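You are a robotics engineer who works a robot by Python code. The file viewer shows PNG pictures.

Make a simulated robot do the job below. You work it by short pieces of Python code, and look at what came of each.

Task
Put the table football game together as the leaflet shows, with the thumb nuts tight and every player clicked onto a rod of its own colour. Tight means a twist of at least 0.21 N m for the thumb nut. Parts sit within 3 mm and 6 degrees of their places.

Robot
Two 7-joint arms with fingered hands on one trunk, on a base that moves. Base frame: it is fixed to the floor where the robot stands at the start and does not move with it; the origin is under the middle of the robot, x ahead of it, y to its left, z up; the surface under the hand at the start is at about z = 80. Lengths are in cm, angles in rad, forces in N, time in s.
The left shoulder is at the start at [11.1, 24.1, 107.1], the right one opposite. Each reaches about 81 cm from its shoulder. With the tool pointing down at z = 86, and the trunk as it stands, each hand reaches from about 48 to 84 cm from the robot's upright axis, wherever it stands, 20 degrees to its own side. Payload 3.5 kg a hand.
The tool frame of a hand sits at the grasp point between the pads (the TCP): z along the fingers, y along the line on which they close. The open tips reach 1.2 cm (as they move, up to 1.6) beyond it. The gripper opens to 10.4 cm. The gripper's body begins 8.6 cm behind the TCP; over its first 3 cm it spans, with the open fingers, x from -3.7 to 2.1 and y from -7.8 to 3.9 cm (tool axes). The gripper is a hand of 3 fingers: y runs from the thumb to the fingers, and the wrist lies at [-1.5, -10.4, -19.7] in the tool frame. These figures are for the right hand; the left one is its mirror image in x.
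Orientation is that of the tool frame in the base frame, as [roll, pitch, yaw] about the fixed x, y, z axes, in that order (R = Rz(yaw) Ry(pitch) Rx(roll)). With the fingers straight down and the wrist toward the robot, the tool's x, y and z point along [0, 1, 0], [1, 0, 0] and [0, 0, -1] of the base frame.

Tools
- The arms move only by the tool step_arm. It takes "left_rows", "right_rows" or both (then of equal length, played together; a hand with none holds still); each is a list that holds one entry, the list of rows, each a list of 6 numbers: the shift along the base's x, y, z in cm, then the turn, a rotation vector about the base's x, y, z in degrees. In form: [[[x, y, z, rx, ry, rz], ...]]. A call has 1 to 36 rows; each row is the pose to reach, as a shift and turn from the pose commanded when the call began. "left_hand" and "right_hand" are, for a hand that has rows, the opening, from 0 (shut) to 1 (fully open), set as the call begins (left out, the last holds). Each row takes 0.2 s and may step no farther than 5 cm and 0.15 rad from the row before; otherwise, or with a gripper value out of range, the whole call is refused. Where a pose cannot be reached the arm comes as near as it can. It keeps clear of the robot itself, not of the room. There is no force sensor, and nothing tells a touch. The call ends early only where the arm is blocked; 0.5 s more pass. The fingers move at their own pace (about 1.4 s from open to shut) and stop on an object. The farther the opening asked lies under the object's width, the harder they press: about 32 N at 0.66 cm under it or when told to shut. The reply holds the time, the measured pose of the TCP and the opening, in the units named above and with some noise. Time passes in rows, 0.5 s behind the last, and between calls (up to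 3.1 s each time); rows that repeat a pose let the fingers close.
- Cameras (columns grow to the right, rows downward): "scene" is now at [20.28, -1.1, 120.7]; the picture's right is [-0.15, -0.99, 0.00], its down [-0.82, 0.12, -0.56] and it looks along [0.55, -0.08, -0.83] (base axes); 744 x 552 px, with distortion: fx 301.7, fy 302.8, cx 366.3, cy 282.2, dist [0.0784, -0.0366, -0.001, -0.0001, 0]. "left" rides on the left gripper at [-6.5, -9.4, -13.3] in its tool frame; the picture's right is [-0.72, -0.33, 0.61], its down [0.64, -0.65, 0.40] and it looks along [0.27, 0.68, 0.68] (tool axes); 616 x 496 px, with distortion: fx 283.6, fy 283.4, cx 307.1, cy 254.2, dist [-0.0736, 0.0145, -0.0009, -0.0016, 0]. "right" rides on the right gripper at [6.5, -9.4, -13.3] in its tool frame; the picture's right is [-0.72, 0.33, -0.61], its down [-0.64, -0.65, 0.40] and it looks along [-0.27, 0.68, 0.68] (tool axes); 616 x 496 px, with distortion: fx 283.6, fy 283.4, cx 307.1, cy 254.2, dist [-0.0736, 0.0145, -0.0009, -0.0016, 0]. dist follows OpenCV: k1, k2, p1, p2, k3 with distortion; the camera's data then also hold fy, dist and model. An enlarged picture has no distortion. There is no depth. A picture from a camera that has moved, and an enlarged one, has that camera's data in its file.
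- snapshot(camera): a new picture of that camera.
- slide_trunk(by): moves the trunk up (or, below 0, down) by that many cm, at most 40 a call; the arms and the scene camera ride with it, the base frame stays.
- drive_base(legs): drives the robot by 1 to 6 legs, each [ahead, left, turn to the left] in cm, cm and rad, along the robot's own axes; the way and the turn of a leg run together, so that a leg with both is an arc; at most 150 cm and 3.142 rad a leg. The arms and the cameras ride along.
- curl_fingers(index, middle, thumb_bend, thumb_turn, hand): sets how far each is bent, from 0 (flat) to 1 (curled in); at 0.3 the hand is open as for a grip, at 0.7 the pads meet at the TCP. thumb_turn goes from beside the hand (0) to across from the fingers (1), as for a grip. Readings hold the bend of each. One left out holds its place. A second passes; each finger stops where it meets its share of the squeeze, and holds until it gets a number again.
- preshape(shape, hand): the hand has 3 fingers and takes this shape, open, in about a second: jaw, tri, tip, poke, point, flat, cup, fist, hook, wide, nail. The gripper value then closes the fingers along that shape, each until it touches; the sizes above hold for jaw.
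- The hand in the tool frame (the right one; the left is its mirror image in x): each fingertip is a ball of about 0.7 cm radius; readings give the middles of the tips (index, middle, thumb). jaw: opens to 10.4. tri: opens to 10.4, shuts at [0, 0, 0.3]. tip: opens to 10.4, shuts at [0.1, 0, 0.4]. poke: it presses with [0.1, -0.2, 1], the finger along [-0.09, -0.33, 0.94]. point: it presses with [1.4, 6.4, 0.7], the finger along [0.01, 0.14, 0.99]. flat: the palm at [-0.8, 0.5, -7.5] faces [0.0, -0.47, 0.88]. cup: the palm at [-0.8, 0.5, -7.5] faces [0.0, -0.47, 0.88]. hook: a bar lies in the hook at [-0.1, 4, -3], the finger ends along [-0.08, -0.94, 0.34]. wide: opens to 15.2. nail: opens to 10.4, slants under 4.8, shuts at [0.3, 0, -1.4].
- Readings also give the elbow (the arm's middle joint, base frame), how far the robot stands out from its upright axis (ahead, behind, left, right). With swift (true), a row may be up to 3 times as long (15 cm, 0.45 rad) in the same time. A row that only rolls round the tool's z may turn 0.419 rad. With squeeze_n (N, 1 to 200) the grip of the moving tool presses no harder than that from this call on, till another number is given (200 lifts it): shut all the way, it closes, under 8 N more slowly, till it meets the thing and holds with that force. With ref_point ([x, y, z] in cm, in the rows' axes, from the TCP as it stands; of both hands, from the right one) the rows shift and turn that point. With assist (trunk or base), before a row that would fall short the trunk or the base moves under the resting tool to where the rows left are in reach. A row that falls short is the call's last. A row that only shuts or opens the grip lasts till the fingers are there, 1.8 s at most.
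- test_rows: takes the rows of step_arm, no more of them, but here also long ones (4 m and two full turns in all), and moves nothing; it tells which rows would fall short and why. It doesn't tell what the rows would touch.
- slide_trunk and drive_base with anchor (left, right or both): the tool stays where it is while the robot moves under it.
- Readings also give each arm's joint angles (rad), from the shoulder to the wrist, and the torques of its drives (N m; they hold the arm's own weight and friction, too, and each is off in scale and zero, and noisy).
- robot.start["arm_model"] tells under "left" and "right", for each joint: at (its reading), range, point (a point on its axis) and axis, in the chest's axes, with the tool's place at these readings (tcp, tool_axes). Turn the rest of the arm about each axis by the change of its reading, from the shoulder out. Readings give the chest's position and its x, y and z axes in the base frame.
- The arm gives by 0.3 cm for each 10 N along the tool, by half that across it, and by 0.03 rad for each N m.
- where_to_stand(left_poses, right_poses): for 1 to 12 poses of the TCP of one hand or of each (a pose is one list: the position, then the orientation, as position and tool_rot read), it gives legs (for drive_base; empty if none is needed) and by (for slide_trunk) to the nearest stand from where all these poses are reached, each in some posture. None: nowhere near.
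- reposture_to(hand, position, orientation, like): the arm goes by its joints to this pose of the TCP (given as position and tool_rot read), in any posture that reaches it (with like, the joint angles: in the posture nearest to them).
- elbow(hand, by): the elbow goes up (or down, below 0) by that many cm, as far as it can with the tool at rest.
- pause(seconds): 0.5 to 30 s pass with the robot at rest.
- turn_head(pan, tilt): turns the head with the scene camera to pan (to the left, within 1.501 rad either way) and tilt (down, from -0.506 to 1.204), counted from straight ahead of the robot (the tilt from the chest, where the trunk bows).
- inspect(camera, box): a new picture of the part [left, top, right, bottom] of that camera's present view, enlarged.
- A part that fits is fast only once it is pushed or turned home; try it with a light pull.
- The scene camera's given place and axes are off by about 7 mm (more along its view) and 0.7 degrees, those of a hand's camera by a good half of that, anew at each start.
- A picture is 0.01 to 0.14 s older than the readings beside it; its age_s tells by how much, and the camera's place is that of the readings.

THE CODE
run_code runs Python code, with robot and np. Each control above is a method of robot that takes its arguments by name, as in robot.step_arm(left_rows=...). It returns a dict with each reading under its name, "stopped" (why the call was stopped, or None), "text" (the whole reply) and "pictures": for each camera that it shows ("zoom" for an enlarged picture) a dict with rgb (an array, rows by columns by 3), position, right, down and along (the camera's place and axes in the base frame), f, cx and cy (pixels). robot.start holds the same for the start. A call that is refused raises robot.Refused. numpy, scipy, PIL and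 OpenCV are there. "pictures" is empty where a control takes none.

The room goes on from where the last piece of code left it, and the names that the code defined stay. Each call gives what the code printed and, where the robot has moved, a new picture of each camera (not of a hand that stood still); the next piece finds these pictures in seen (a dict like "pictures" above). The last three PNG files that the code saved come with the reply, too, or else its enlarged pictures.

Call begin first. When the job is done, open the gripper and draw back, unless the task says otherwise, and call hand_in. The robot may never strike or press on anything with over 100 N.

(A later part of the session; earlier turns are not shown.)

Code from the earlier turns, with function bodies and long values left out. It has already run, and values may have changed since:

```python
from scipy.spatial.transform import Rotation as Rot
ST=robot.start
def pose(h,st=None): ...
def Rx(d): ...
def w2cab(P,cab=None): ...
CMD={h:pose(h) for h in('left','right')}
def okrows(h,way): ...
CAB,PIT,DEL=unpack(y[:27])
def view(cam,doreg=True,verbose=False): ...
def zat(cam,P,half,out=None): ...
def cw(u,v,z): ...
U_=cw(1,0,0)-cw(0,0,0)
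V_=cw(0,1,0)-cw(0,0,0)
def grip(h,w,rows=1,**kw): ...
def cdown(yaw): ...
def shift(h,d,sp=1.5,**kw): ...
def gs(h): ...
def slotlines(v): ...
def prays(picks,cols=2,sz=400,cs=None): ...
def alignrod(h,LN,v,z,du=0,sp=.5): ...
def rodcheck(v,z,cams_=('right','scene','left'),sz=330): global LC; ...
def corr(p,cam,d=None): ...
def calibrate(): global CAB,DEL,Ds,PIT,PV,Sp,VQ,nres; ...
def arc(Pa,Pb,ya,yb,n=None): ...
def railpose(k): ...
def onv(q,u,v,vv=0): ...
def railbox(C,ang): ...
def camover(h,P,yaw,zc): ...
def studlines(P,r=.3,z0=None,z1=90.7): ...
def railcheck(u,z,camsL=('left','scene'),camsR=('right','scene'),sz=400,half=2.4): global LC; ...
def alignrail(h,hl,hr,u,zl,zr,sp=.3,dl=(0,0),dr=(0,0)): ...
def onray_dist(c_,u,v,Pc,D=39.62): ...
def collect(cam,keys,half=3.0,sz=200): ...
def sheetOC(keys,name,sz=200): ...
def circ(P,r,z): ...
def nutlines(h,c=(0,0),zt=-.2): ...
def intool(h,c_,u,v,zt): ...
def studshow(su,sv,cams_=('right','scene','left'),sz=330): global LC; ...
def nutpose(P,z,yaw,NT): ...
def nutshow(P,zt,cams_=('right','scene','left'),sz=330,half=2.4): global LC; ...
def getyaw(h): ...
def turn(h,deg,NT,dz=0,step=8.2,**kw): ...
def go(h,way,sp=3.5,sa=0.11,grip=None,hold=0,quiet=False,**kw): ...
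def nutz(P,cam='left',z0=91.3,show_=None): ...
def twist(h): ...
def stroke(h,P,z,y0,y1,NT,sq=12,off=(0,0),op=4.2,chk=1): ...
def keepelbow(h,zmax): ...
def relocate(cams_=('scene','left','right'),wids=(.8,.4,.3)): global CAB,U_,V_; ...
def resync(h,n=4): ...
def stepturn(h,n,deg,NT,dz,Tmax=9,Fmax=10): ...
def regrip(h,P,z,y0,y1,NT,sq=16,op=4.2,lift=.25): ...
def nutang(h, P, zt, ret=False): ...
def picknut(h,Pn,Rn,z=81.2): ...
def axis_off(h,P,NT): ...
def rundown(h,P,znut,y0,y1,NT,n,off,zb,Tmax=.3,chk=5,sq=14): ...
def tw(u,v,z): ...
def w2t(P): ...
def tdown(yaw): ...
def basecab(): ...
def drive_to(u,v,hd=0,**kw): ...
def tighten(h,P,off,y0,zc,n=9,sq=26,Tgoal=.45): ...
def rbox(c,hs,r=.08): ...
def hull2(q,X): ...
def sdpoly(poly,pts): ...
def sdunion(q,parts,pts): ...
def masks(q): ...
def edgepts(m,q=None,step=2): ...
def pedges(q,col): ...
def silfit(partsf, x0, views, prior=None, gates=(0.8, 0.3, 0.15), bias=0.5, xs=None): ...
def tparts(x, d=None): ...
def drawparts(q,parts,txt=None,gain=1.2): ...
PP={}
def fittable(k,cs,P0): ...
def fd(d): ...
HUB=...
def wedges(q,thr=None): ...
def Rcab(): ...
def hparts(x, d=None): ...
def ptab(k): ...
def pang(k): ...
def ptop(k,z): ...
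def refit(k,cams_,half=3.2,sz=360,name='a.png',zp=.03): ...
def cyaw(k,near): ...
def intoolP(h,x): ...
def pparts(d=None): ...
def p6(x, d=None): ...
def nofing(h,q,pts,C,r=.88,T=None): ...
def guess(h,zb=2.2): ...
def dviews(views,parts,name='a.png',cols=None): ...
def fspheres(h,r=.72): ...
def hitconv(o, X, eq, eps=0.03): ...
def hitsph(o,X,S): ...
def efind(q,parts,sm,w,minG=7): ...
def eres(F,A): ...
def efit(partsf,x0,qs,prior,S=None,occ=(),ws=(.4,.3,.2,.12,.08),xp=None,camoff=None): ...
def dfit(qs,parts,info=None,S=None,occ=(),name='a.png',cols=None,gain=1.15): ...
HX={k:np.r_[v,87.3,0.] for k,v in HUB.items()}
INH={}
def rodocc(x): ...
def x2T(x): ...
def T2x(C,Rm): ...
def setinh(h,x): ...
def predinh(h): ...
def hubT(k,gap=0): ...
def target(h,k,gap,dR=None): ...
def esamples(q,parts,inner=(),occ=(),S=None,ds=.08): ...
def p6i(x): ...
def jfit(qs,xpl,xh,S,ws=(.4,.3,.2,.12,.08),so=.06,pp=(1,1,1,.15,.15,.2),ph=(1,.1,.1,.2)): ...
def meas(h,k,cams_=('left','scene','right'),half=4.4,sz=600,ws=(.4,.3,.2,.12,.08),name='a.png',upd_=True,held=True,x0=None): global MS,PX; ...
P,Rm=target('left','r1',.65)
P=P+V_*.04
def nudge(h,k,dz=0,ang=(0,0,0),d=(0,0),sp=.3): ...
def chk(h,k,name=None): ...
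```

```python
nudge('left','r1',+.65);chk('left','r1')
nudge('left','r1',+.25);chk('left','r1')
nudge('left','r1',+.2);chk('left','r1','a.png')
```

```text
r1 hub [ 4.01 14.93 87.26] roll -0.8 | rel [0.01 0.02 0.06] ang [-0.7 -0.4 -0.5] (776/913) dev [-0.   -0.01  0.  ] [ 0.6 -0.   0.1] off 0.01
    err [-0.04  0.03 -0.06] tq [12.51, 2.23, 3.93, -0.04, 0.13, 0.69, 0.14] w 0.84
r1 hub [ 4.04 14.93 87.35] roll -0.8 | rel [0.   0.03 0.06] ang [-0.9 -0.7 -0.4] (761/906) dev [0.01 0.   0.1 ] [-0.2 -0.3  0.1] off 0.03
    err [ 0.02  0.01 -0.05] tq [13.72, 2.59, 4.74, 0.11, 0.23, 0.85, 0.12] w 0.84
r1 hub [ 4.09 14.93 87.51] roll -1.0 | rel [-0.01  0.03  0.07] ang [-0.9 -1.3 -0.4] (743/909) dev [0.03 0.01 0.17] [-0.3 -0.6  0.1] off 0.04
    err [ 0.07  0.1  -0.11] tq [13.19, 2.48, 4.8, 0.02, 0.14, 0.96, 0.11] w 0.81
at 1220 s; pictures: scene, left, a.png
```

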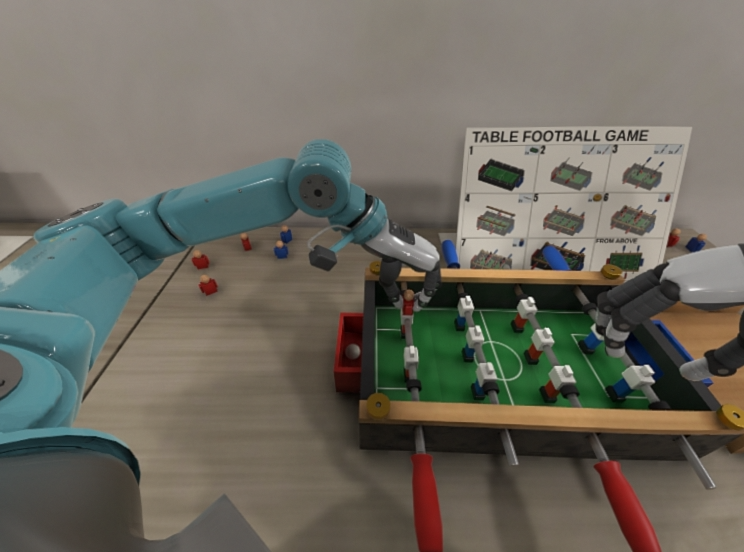

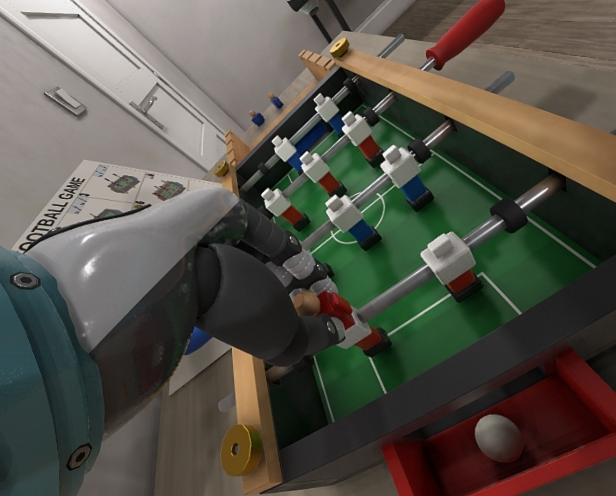

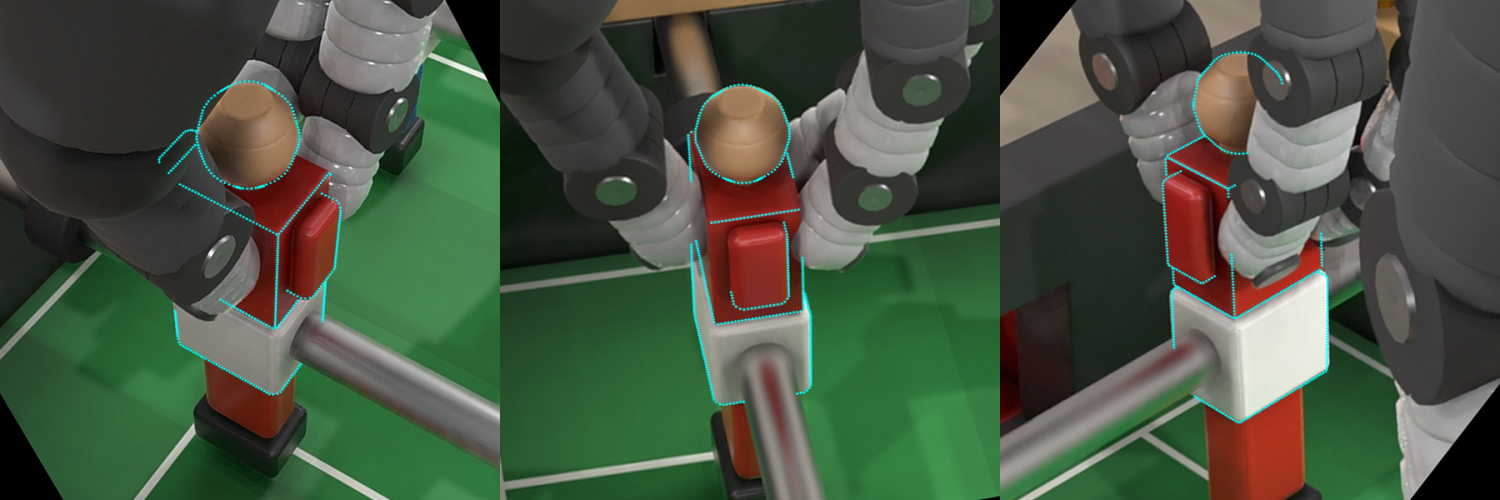

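```python
nudge('left','r1',-.38)
grip('left',3.4,rows=2);gs('left')
shift('left',[0,0,7.5],sp=1.5)
meas('left','r1',held=False,name='b.png')
go('left',[(tw(12,32,100),tdown(-75)),(ptop('R2',98),tdown(-67.6)),(ptop('R2',90),tdown(-67.6))])
def refit(k,cams_,half=3.2,sz=360,name='a.png',zp=.1,h=None,ws=(.6,.4,.3,.2,.12,.08),coarse=True):
    cs=[]
    for cam in cams_:
        view(cam,False);cs.append(zat(cam,ptop(k,82.2),half,sz))
    x=PP[k].copy();x[3]=0
    if coarse:x,n,e=silfit(tparts,x,[(c_,pedges(c_,k[0])) for c_ in cs],prior=[3,3,.3,zp])
    S=fspheres(h) if h else None;xp=x.copy();xp[3]=0
    def pf(x): return p6i(np.r_[w2cab([x[0],x[1],80+x[3]]),0,0,x[2]-CAB['th']])
    x,inf=efit(pf,x,cs,[3,3,.5,zp],S=S,ws=(.3,.2,.12,.08),xp=xp)
    PP[k]=x;print(k,ptab(k),'dz %.2f wide %.1f'%(x[3],pang(k)),inf['n'],inf['n0'])
    if name:dfit(cs,pf(x),S=S,name=name)
    return inf['n']/inf['n0']
refit('R2',['left'],h='left')
```

```text
left w 3.23 tips [[-0.94, 2.46, 0.35], [0.91, 2.41, 0.46], [-0.04, -2.49, 0.31]] tq [12.37, 2.66, 4.31, 0.1, 0.22, 0.65, 0.06]
left at [ 4.05 14.8  98.28] err [ 0.1  -0.02  0.17] [-0.16  0.07 -0.06] w 3.23
r1 hub [ 3.95 14.99 87.38] roll -6.8 | rel [0.02 0.   0.06] ang [-0.8 -0.3 -1.2] (1036/1098) dev [-0.12  0.18 -0.08] [-6.6 -0.4 -1.2] off 0.07
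left at [31.47 51.25 89.87] err [ 0.05  0.12 -0.13] [-0.06  0.16  0.08] w 3.23
R2 [31.93 50.35 80.  ] dz 0.07 wide 23.6 244 258
at 1228 s; pictures: scene, left, b.png, a.png
```

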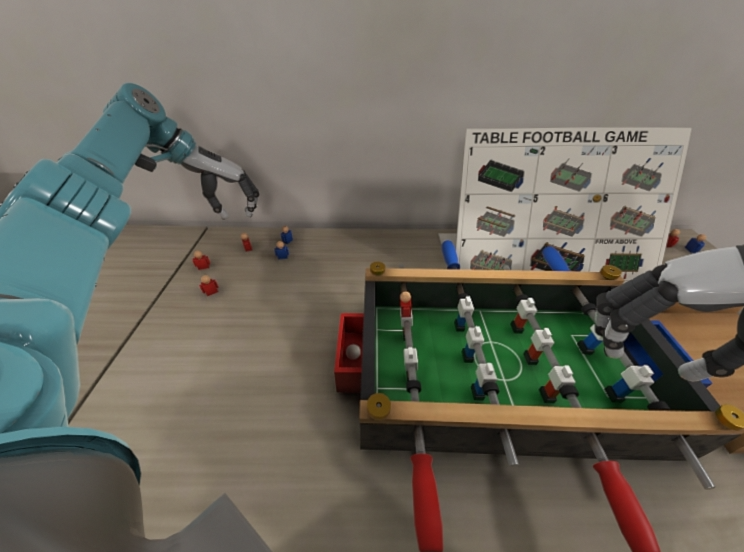

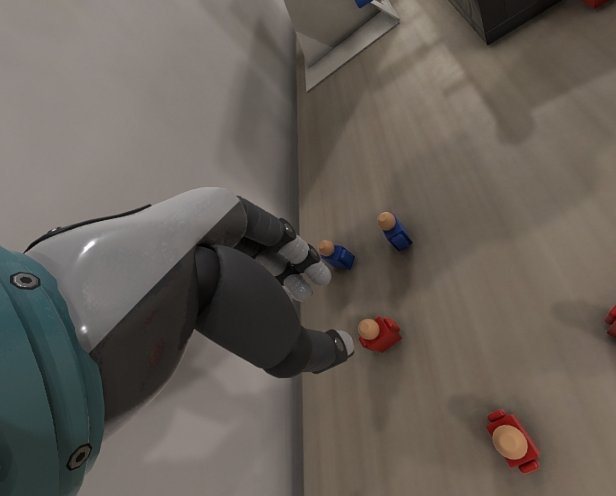

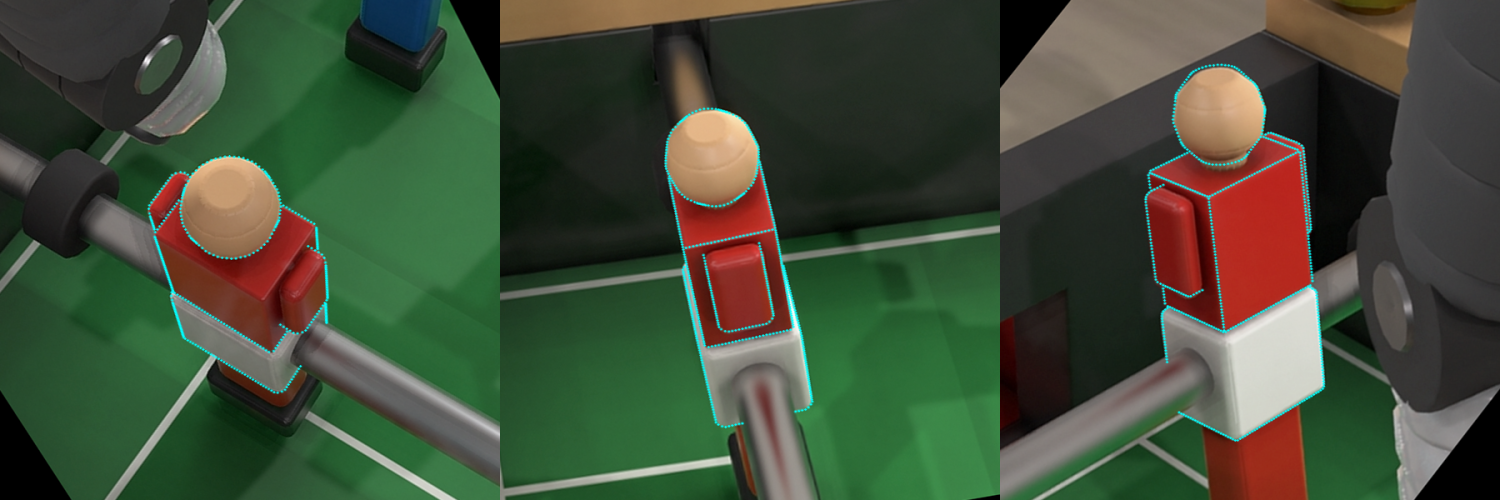

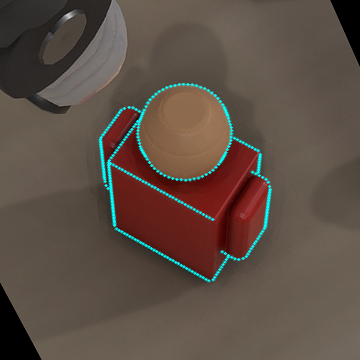

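```python
def pick(h,k,near,zg=82.15,sq=20,name='a.png'):
    R_=lambda:tdown(cyaw(k,near))
    go(h,(ptop(k,86.3),R_()),sp=2,quiet=True)
    assert refit(k,[h],h=h,name=None,zp=.15)>.6
    go(h,(ptop(k,zg),R_()),sp=1.2,quiet=True)
    assert refit(k,[h],h=h,name=name,zp=.15,coarse=False)>.55
    e=intoolP(h,PP[k]);print('in tool',e)
    if abs(e[0])>.15 or abs(e[1]+.1)>.3:
        shift(h,CMD[h][1]@np.array([e[0],e[1]+.1,0]),quiet=True)
    grip(h,0,rows=3,squeeze_n=6);grip(h,0,rows=3,squeeze_n=sq);gs(h)
    P,Rm=CMD[h]
    INH[h]=(Rm.T@(np.array([P[0],P[1],80])-P)+[0,-.2,0],Rm.T@Rm@cdown(-90 if h=='left' else 90).T@Rcab())
    shift(h,[0,0,3],sp=.8,quiet=True);shift(h,[0,0,6],sp=3,quiet=True);gs(h)
    return ST[h+'_gripper_width']
pick('left','R2',-67)
print(INH['left'])
go('left',[(tw(25,45,99),tdown(-70)),(tw(5,28,100),tdown(-80)),(cw(*HUB['r2'],97),cdown(-90))])
HX['r2']=HX['r1']-[7.96,0,0,0];HX['r2'][1:3]=[14.93,87.3]
go('left',target('left','r2',2.6),sp=2)
meas('left','r2',name='b.png',ws=(.6,.4,.3,.2,.12,.08))
```

```text
R2 [31.89 50.46 80.  ] dz -0.10 wide 23.6 167 196
R2 [31.86 50.4  80.  ] dz -0.09 wide 24.8 273 323
in tool [-0.22  0.15  2.21]
left w 0.99 tips [[-1.01, 1.0, 0.28], [0.81, 1.3, 0.44], [0.02, -1.3, 0.38]] tq [11.26, 5.77, 2.51, 1.08, 0.86, 0.18, 0.03]
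left w 0.97 tips [[-1.01, 1.0, 0.28], [0.92, 1.29, 0.35], [0.02, -1.3, 0.38]] tq [10.74, 4.33, 2.78, 1.9, 1.03, 0.21, 0.11]
(array([ 0.  , -0.2 ,  2.15]), array([[ 1.,  0.,  0.],
       [ 0., -1.,  0.],
       [ 0.,  0., -1.]]))
left at [-3.85 14.92 97.07] err [ 0.13 -0.01  0.07] [ 0.18  0.15 -0.08] w 0.94
left at [-3.96 15.36 93.02] err [ 0.06 -0.05 -0.1 ] [ 0.21 -0.08  0.04] w 0.94
r2 hub [-4.   14.97 87.32] roll -7.0 | rel [-0.06 -0.08  2.64] ang [ 1.7 -0.3 -3.3] (873/1030) dev [-0.04 -0.02  0.07] [ 1.5 -0.5 -3.3] off 0.04
at 1239 s; pictures: scene, left, a.png, b.png
```

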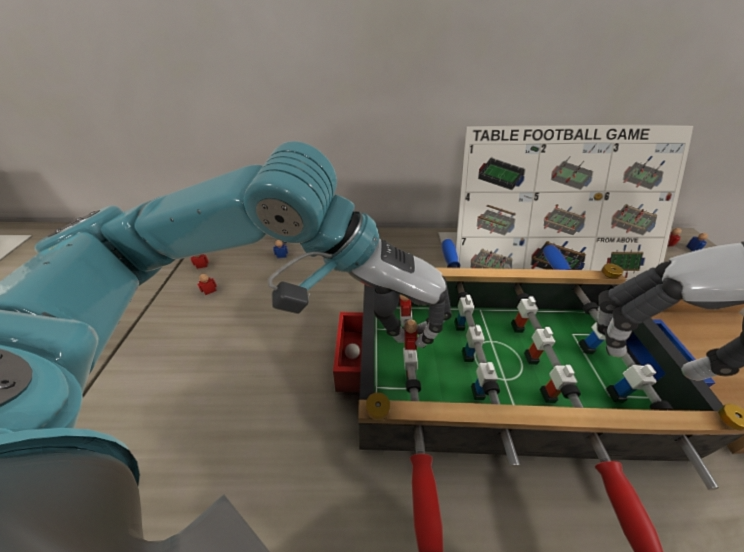

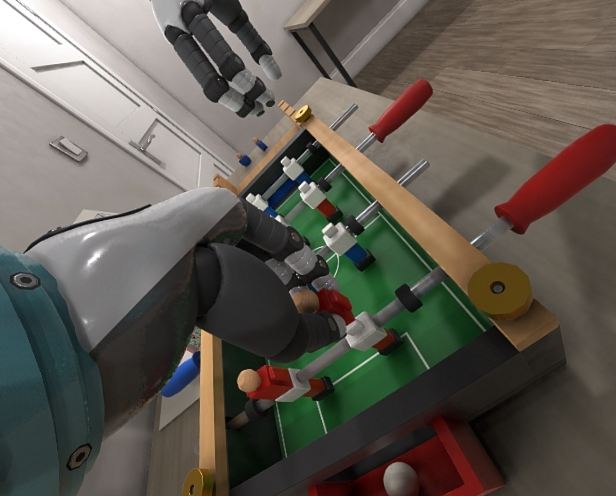

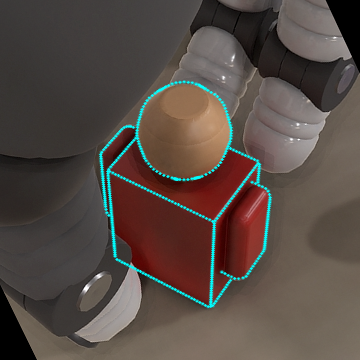

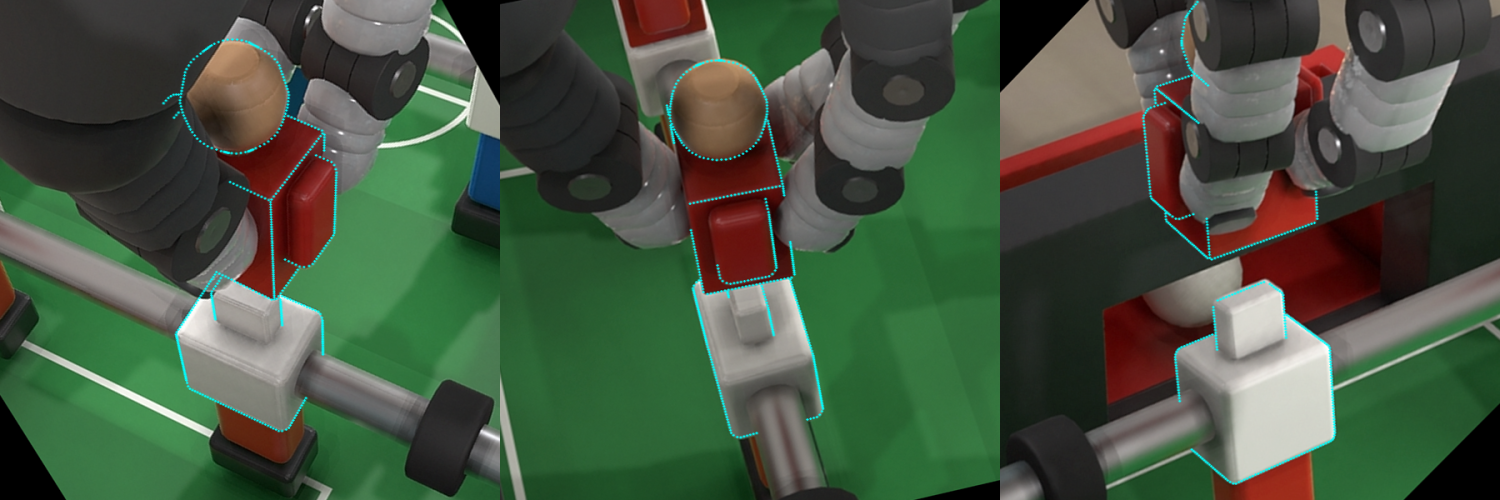

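```python
def align(h,k,gap=1.35,n=4,cams_=('left','scene','right')):
    for i in range(n):
        go(h,target(h,k,gap),sp=.8,quiet=True);old=INH[h];d,a=meas(h,k,name=None,cams_=cams_)
        if i>0:INH[h]=((INH[h][0]+old[0])/2,INH[h][1])
        if np.abs(d[:2]).max()<.07 and np.abs(a).max()<1.8:return True
    return np.abs(d[:2]).max()<.12 and np.abs(a).max()<3
CAMS=('left','scene','right')
def chk(h,k,name=None):
    d,a=meas(h,k,upd_=False,name=name,x0=PX.copy(),cams_=CAMS);P,Rm=pose(h);e=Rcab().T@(P-CMD[h][0]);print('    err',e,'w',ST[h+'_gripper_width']);return d,a,e
def press(h,k,name='a.png'):
    C,Ro=x2T(PX);Ch,Rh=hubT(k);d=Rh.T@(C-Ch);a=np.degrees(Rot.from_matrix(Rh.T@Ro).as_rotvec());r0=HX[k][3]
    nudge(h,k,.75-d[2],d=-.6*d[:2],ang=-.7*a);d,a,e=chk(h,k)
    for i in range(10):
        if abs(np.degrees(HX[k][3]-r0))>9 or np.abs(a).max()>8 or (e[2]>.65 and d[2]>.15):
            print('PROBLEM');chk(h,k,name);return False
        if d[2]<.11 and e[2]>.5:break
        nudge(h,k,-.3,ang=-.7*a*(np.abs(a)>1.2));d,a,e=chk(h,k)
    chk(h,k,name);return d[2]<.11
def pull(h,k,name=None):
    z0=HX[k][2];e=np.mean([(pose(h)[0]-CMD[h][0])[2]]);up=0
    nudge(h,k,e+.2);up=.2;d,a,e=chk(h,k)
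    while HX[k][2]-z0<.17 and d[2]<.17 and up<.9:
        nudge(h,k,.17);up+=.17;d,a,e=chk(h,k,name)
    ok=d[2]<.13 and HX[k][2]-z0>=.17;print('CLICKED' if ok else 'NOT CLICKED')
    nudge(h,k,-(HX[k][2]-z0)+e[2]-.03)
    return ok
if align('left','r2'):
    if press('left','r2'):pull('left','r2','b.png')
```

```text
r2 hub [-4.01 14.98 87.32] roll -6.6 | rel [ 0.01 -0.08  1.44] ang [-0.7  0.2  0.1] (819/935) dev [-0.   -0.07  0.1 ] [-0.2  0.2  0.1] off 0.03
r2 hub [-4.01 14.98 87.33] roll -6.7 | rel [ 0.03 -0.02  1.23] ang [0.1 0.2 0.8] (813/936) dev [ 0.03 -0.02 -0.12] [0.  0.3 0.8] off 0.03
r2 hub [-4.   14.99 87.31] roll -7.2 | rel [0.04 0.03 0.87] ang [ 0.5  0.7 -1.5] (799/912) dev [ 0.02  0.02 -0.37] [-0.1  0.3 -2.3] off 0.03
    err [ 0.08  0.01 -0.03] w 0.94
r2 hub [-4.   15.   87.32] roll -8.7 | rel [0.02 0.01 0.53] ang [ 2.1  0.5 -0.7] (756/879) dev [-0.02 -0.   -0.34] [-0.  -0.1  0.8] off 0.03
    err [-0.02  0.01 -0.06] w 0.94
r2 hub [-3.99 14.99 87.29] roll -6.5 | rel [0.02 0.02 0.28] ang [-1.5  0.3 -1.3] (769/891) dev [ 0.01 -0.09 -0.27] [-1.4 -0.3 -0.6] off 0.03
    err [-0.   -0.08  0.02] w 0.94
r2 hub [-3.99 14.99 87.29] roll -6.1 | rel [0.03 0.03 0.03] ang [-1.  -0.1 -0.2] (734/839) dev [ 0.01 -0.03 -0.24] [ 0.9 -0.3  1.2] off 0.01
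    err [ 0.01 -0.02  0.13] w 0.94
r2 hub [-3.99 14.98 87.28] roll -6.1 | rel [0.01 0.02 0.05] ang [-1.2 -0.2 -0.4] (750/857) dev [-0.02 -0.01  0.01] [-0.3 -0.1 -0.2] off 0.02
    err [-0.03  0.01  0.42] w 0.95
r2 hub [-3.97 14.97 87.28] roll -5.4 | rel [0.01 0.01 0.05] ang [-1.2 -0.2 -0.6] (745/880) dev [ 0.02 -0.04  0.  ] [ 0.8 -0.1 -0.2] off 0.01
    err [-0.07  0.06  0.63] w 1.02
r2 hub [-3.97 14.97 87.28] roll -5.4 | rel [0.02 0.01 0.05] ang [-1.1 -0.3 -0.5] (754/881) dev [ 0.  0. -0.] [ 0.  -0.   0.2] off 0.01
    err [-0.07  0.06  0.63] w 1.02
r2 hub [-3.79 15.01 87.36] roll -6.4 | rel [-0.    0.03  0.06] ang [-1.1 -0.8 -0.2] (738/835) dev [0.16 0.08 0.09] [-1.  -0.6  0.2] off 0.03
    err [-0.11  0.02 -0.09] w 1.01
r2 hub [-3.76 15.02 87.5 ] roll -6.2 | rel [-0.01  0.03  0.06] ang [-1.2 -0.9 -0.5] (763/877) dev [0.02 0.   0.14] [ 0.1 -0.1 -0.3] off 0.03
    err [ 0.02 -0.14 -0.08] w 1.01
CLICKED
at 1247 s; pictures: scene, left, a.png, b.png
```

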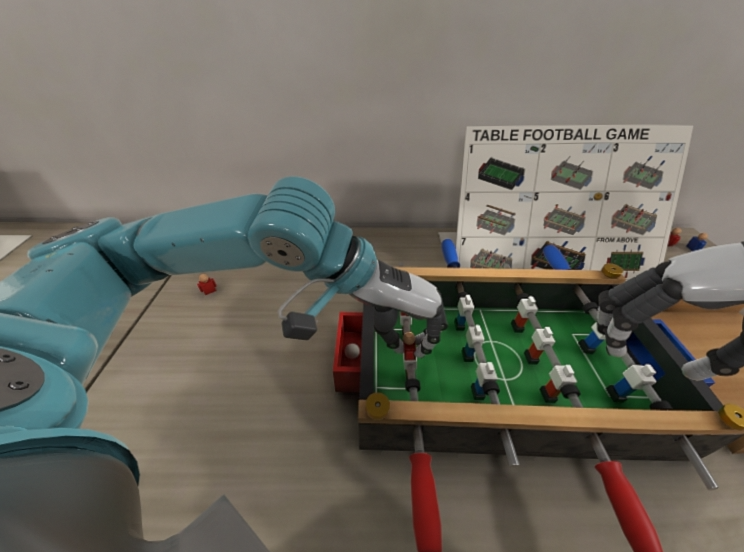

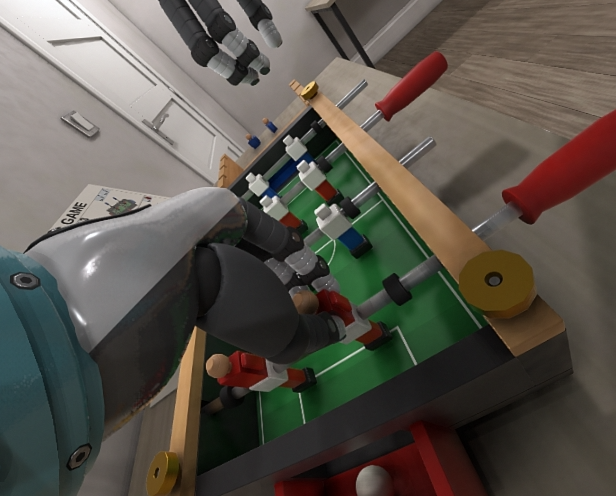

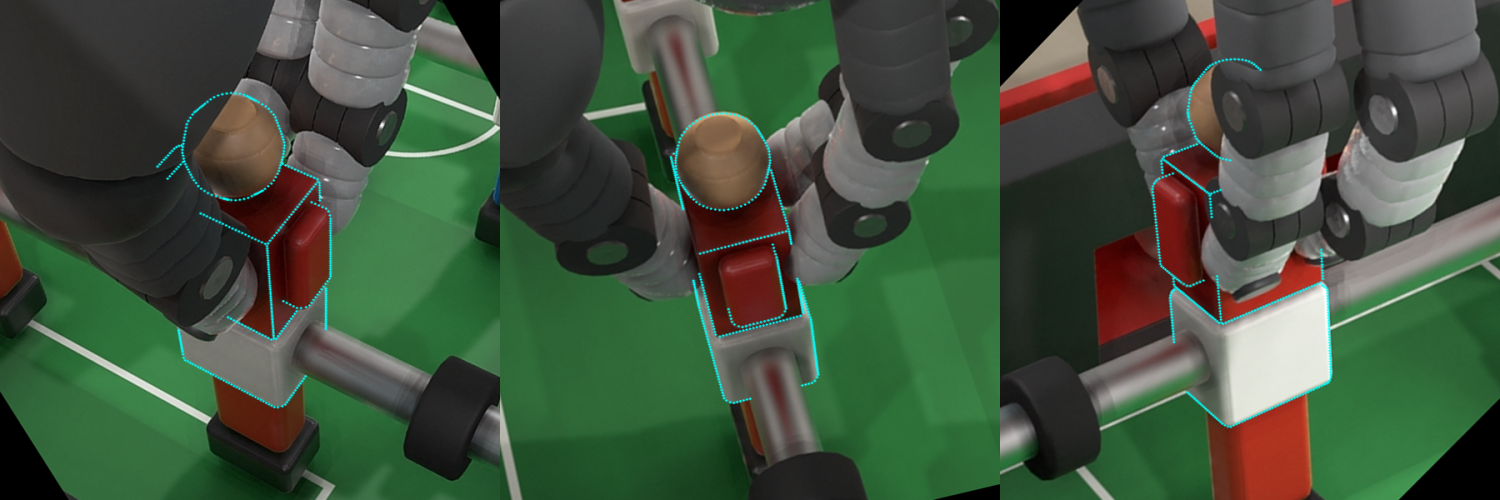

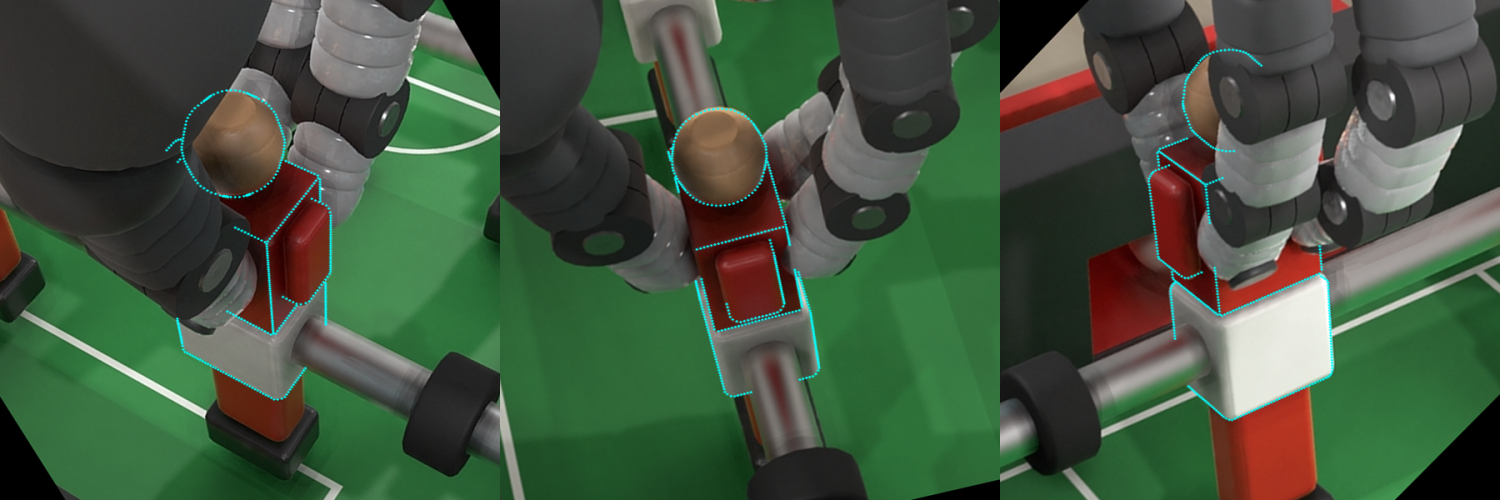

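```python
def upright(h,k,u=None,roll=0):
    x=HX[k];C=cw(*x[:3]);dR=Rcab()@Rx(roll-np.degrees(x[3]))@Rcab().T;P,Rm=CMD[h]
    go(h,(C+dR@(P-C)+U_*(0 if u is None else u-x[0]),dR@Rm),sp=.3,sa=.03,quiet=True)
    HX[k][3]=np.radians(roll)
    if u is not None:HX[k][0]=u
    HX[k][2]=87.3
def release(h,k,name='b.png'):
    grip(h,0,rows=3,squeeze_n=8);grip(h,0,rows=3,squeeze_n=2)
    meas(h,k,held=False,name=None,cams_=CAMS)
    grip(h,3.3,rows=2,squeeze_n=20)
    shift(h,[0,0,7.5],sp=1.5,quiet=True)
    return meas(h,k,held=False,name=name,cams_=CAMS,ws=(.6,.4,.3,.2,.12,.08))
upright('left','r2',-4.0)
release('left','r2')
```

```text
r2 hub [-4.18 15.02 87.28] roll -0.4 | rel [0.02 0.01 0.05] ang [-0.4 -0.4 -0.2] (743/872) dev [-0.16  0.02  0.03] [-0.8 -0.4 -0.2] off 0.01
r2 hub [-4.2  15.04 87.31] roll -1.7 | rel [ 0.01 -0.01  0.06] ang [ 0.1 -0.2 -0.6] (1050/1083) dev [-0.01  0.04  0.08] [-1.3 -0.2 -0.6] off 0.02
at 1253 s; pictures: scene, left, b.png
```

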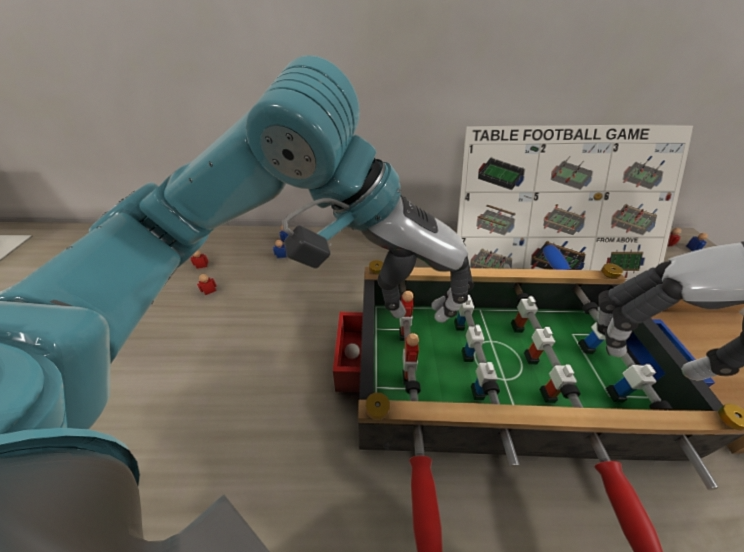

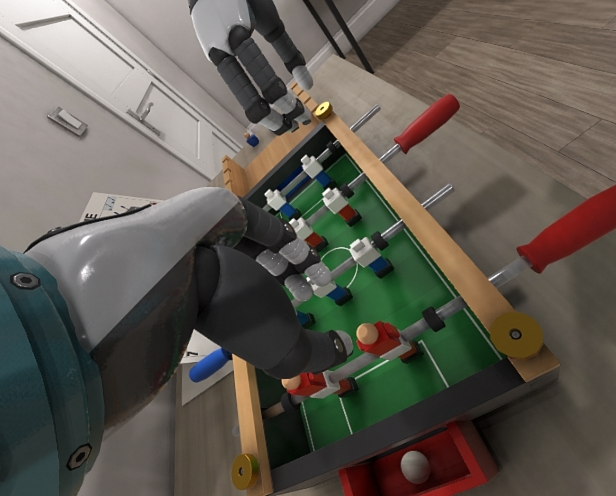

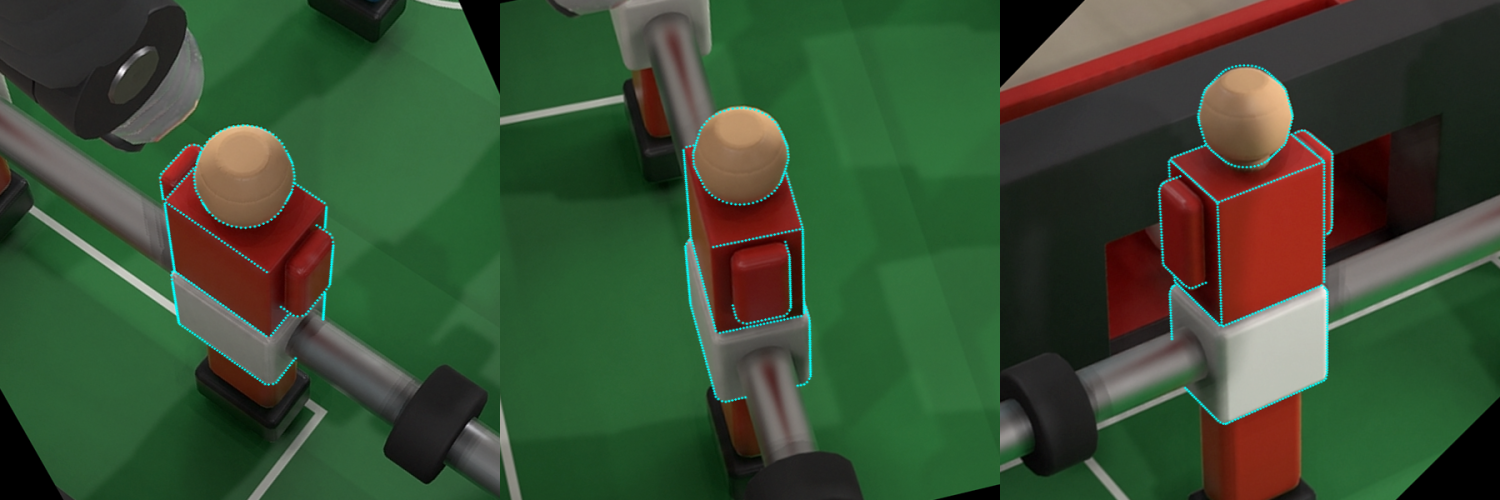

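```python
W_=(cw(-12,-25,101),cdown(58))
if okrows('right',W_): go('right',W_)
way=[(cw(-4,16,101),cdown(-90)),(tw(8,38,101),tdown(-30)),(ptop('R4',98),tdown(36.7)),(ptop('R4',90),tdown(36.7))]
if okrows('left',way):
    go('left',way);resync('left');print(w2t(ST['left_elbow']) if 'left_elbow' in ST else [k for k in ST if 'elbow' in k],ST['left_joint angles'])
    refit('R4',['left'],h='left')
```

```text
right at [-11.93 -25.06 100.82] err [ 0.08 -0.05 -0.18] [-0.15  0.19  0.09] w 4.4
left at [16.17 54.24 89.99] err [-0.13  0.2  -0.01] [-0.19  0.02 -0.34] w 3.28
resync [-0.02  0.04  0.05] [0.07 0.04 0.07] [-0.21 -0.   -0.25]
[-12.06  67.17 118.13] [0.965, 2.011, -0.965, 2.15, 1.075, -1.269, 1.719]
R4 [16.75 53.64 80.  ] dz -0.04 wide -53.3 225 257
at 1263 s; pictures: scene, right, left, a.png
```

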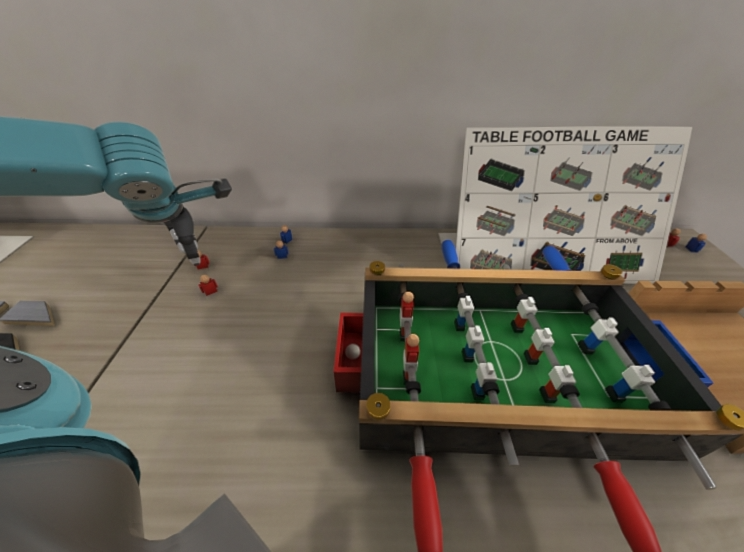

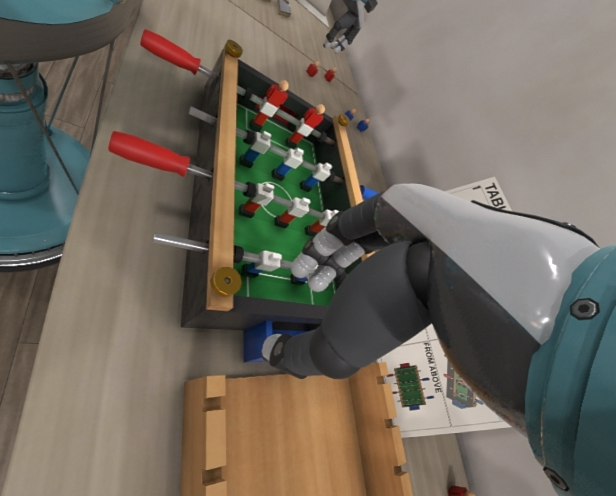

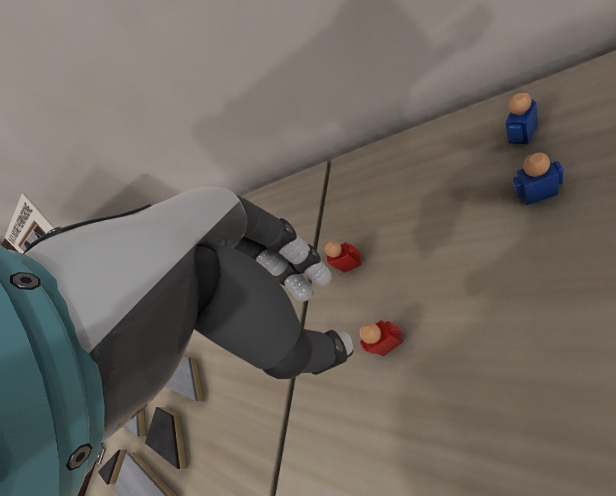

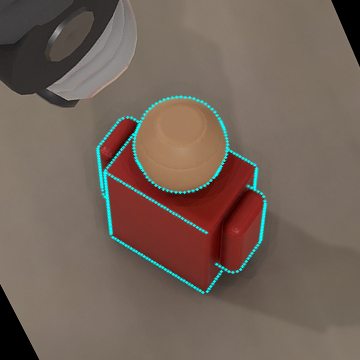

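```python
pick('left','R4',36)
W_=(cw(-6,-26,100),cdown(45))
if okrows('right',W_): go('right',W_)
way=[(tw(14,50,101),tdown(30)),(tw(6,36,101),tdown(-35)),(cw(3,16,101),cdown(-90)),(cw(*HUB['r3'],99),cdown(-90))]
def hubfit(k,cams_,name=None):
    cs=[]
    for cam in cams_:
        view(cam,True);cs.append(zat(cam,cw(*HX[k][:3])+[0,0,.5],3,400))
    HX[k],inf=efit(hparts,HX[k],cs,[1,.1,.1,.2],occ=rodocc(HX[k]),ws=(.5,.4,.3,.2,.12,.08));print(k,HX[k][:3],'roll %.1f'%np.degrees(HX[k][3]),inf['n'],inf['n0'])
    if name:dfit(cs,hparts(HX[k]),occ=rodocc(HX[k]),name=name)
    return inf['n']/inf['n0']
if okrows('left',way):
    go('left',way)
    assert hubfit('r3',CAMS)>.6
    go('left',target('left','r3',2.6),sp=2)
    meas('left','r3',name='b.png',ws=(.6,.4,.3,.2,.12,.08))
```

```text
R4 [16.67 53.7  80.  ] dz -0.09 wide -53.4 176 192
R4 [16.66 53.71 80.  ] dz -0.08 wide -52.5 211 310
in tool [ 0.17 -0.    2.12]
left w 1.0 tips [[-0.92, 1.01, 0.38], [0.8, 1.07, 0.39], [0.0, -1.49, 0.31]] tq [4.13, 6.38, 3.85, -1.27, -0.57, -0.02, 0.05]
left w 0.97 tips [[-0.92, 1.01, 0.38], [0.8, 1.07, 0.39], [0.0, -1.49, 0.31]] tq [2.7, 5.55, 4.33, -2.35, -0.54, 0.0, 0.04]
right at [ -6.16 -25.99  99.76] err [-0.16 -0.01 -0.24] [-0.08  0.34  0.08] w 4.4
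left at [ 6.25 -5.22 98.79] err [ 0.09 -0.21 -0.21] [-0.24 -0.16  0.32] w 0.96
r3 [ 6.27 -4.96 87.31] roll 0.2 432 479
left at [ 6.35 -5.23 92.89] err [ 0.09 -0.04 -0.26] [ 0.03 -0.23  0.32] w 0.85
r3 hub [ 6.24 -4.97 87.35] roll 0.6 | rel [-0.14  0.01  2.54] ang [ 1.  -1.7 -3. ] (988/1222) dev [-0.17 -0.03 -0.03] [ 1.5 -1.7 -3. ] off 0.04
at 1279 s; pictures: scene, right, left, a.png, b.png
```

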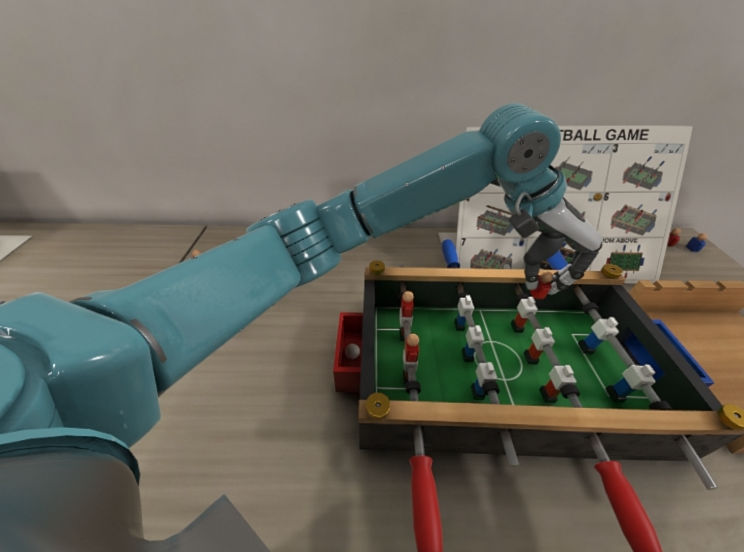

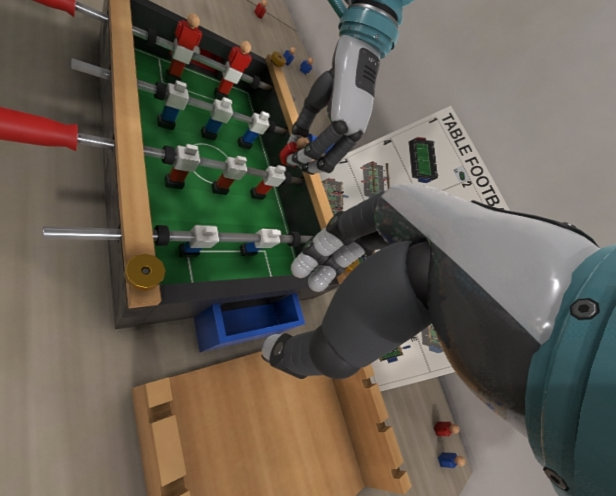

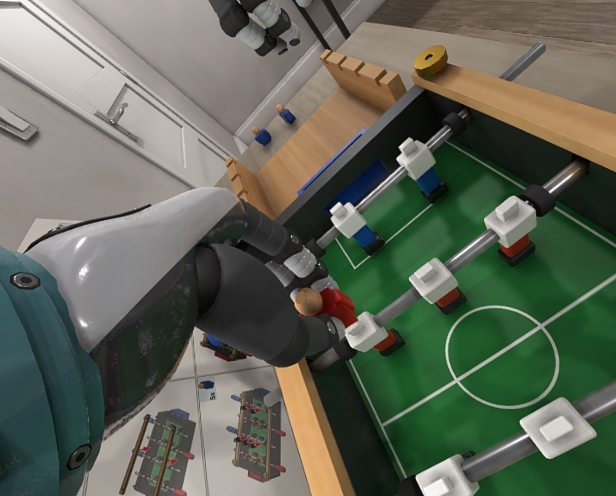

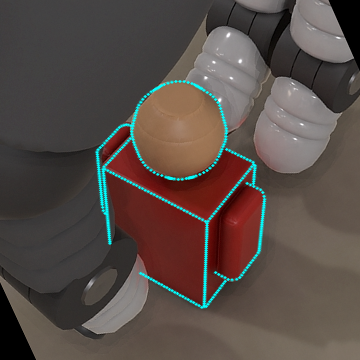

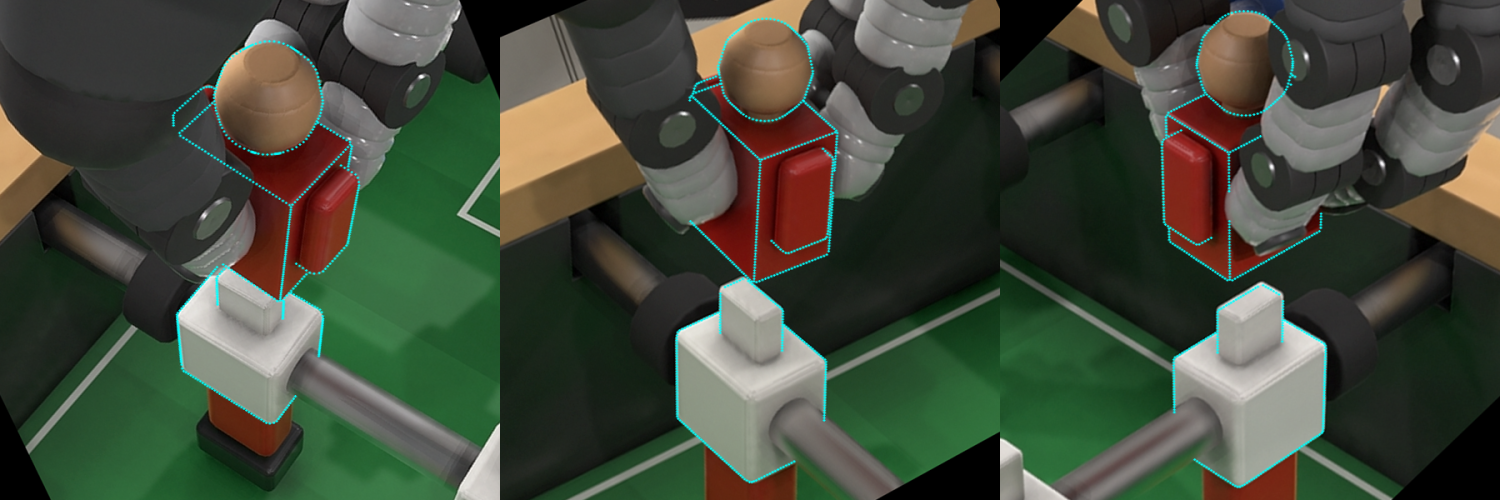

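```python
gs('left');ok=False
if align('left','r3'):
    if press('left','r3'):ok=pull('left','r3')
if ok:
    upright('left','r3',6.2);release('left','r3')
```

```text
left w 0.85 tips [[-0.92, 1.01, 0.38], [0.8, 1.07, 0.39], [0.1, -1.54, 0.3]] tq [20.94, 0.22, 4.04, 1.45, 0.33, 0.55, 0.08]
r3 hub [ 6.24 -4.97 87.32] roll 0.2 | rel [-0.    0.05  1.32] ang [ 0.3 -0.1 -0.1] (930/1116) dev [ 0.    0.07 -0.06] [-0.1 -0.1 -0.1] off 0.03
r3 hub [ 6.24 -4.96 87.31] roll -0.5 | rel [-0.01 -0.    0.82] ang [ 0.6  0.2 -0.1] (901/1092) dev [ 0.   -0.02 -0.51] [-0.4  0.2 -0. ] off 0.03
    err [ 0.14 -0.03 -0.25] w 0.85
r3 hub [ 6.23 -4.96 87.3 ] roll -0.8 | rel [-0.01  0.01  0.58] ang [ 1.  -0.2 -0.3] (877/1060) dev [-0.02  0.01 -0.25] [ 0.1 -0.4 -0.1] off 0.02
    err [ 0.1  -0.12 -0.18] w 0.85
r3 hub [ 6.23 -4.97 87.3 ] roll -0.8 | rel [-0.02  0.    0.33] ang [ 1.  -0.3 -0.2] (881/1062) dev [-0.01 -0.01 -0.25] [ 0.1 -0.1  0.1] off 0.02
    err [ 0.06 -0.   -0.12] w 0.85
r3 hub [ 6.25 -4.97 87.29] roll -0.4 | rel [0.04 0.01 0.05] ang [ 0.7 -0.   0. ] (837/1009) dev [ 0.07 -0.   -0.29] [0.  0.2 0.2] off 0.01
    err [ 0.08 -0.06 -0.06] w 0.85
r3 hub [ 6.24 -4.98 87.28] roll 0.7 | rel [0.02 0.   0.05] ang [-0.8 -0.3  0.2] (845/1003) dev [-0.02 -0.04 -0.01] [-0.4 -0.2  0.2] off 0.01
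    err [ 0.06 -0.09  0.21] w 0.85
r3 hub [ 6.25 -4.98 87.28] roll 1.3 | rel [ 0.02 -0.01  0.05] ang [-0.9 -0.3  0.2] (826/984) dev [ 0.   -0.03 -0.  ] [ 0.5 -0.  -0.1] off 0.01
    err [ 0.02 -0.13  0.5 ] w 0.9
r3 hub [ 6.23 -4.98 87.29] roll 2.3 | rel [ 0.02 -0.01  0.05] ang [-1.3 -0.4 -0.2] (811/979) dev [-0.01 -0.03  0.01] [ 0.6 -0.  -0.4] off 0.01
    err [ 0.02 -0.17  0.76] w 0.91
r3 hub [ 6.23 -4.98 87.29] roll 2.3 | rel [ 0.02 -0.01  0.05] ang [-1.3 -0.4 -0.2] (819/980) dev [0. 0. 0.] [ 0. -0. -0.] off 0.01
    err [ 0.02 -0.17  0.76] w 0.91
r3 hub [ 6.24 -5.04 87.3 ] roll 1.8 | rel [ 0.02 -0.01  0.06] ang [-0.8 -0.4 -0.2] (810/982) dev [ 0.   -0.05  0.01] [-0.1  0.   0. ] off 0.01
    err [-0.   -0.07 -0.26] w 0.9
r3 hub [ 6.27 -5.05 87.44] roll 1.8 | rel [-0.01 -0.    0.07] ang [-1.  -0.8 -0.2] (824/1009) dev [-0.   -0.    0.15] [-0.1 -0.4  0. ] off 0.02
    err [ 0.07 -0.11 -0.02] w 0.91
r3 hub [ 6.29 -5.05 87.59] roll 1.6 | rel [-0.02 -0.01  0.07] ang [-0.8 -1.2 -0.3] (832/1008) dev [0.01 0.   0.16] [-0.  -0.4 -0.1] off 0.02
    err [ 0.13 -0.13 -0.05] w 0.91
CLICKED
r3 hub [ 6.14 -4.99 87.29] roll -2.1 | rel [ 0.02 -0.01  0.05] ang [-0.9 -0.4 -0.7] (862/1030) dev [-0.04  0.09  0.04] [-3.  -0.4 -0.6] off 0.01
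r3 hub [ 6.11 -4.98 87.34] roll -1.1 | rel [ 0.01 -0.03  0.07] ang [ 0.7 -0.4  0.3] (1023/1146) dev [-0.01 -0.04  0.11] [ 1.8 -0.4  0.3] off 0.05
at 1292 s; pictures: scene, left, a.png, b.png
```

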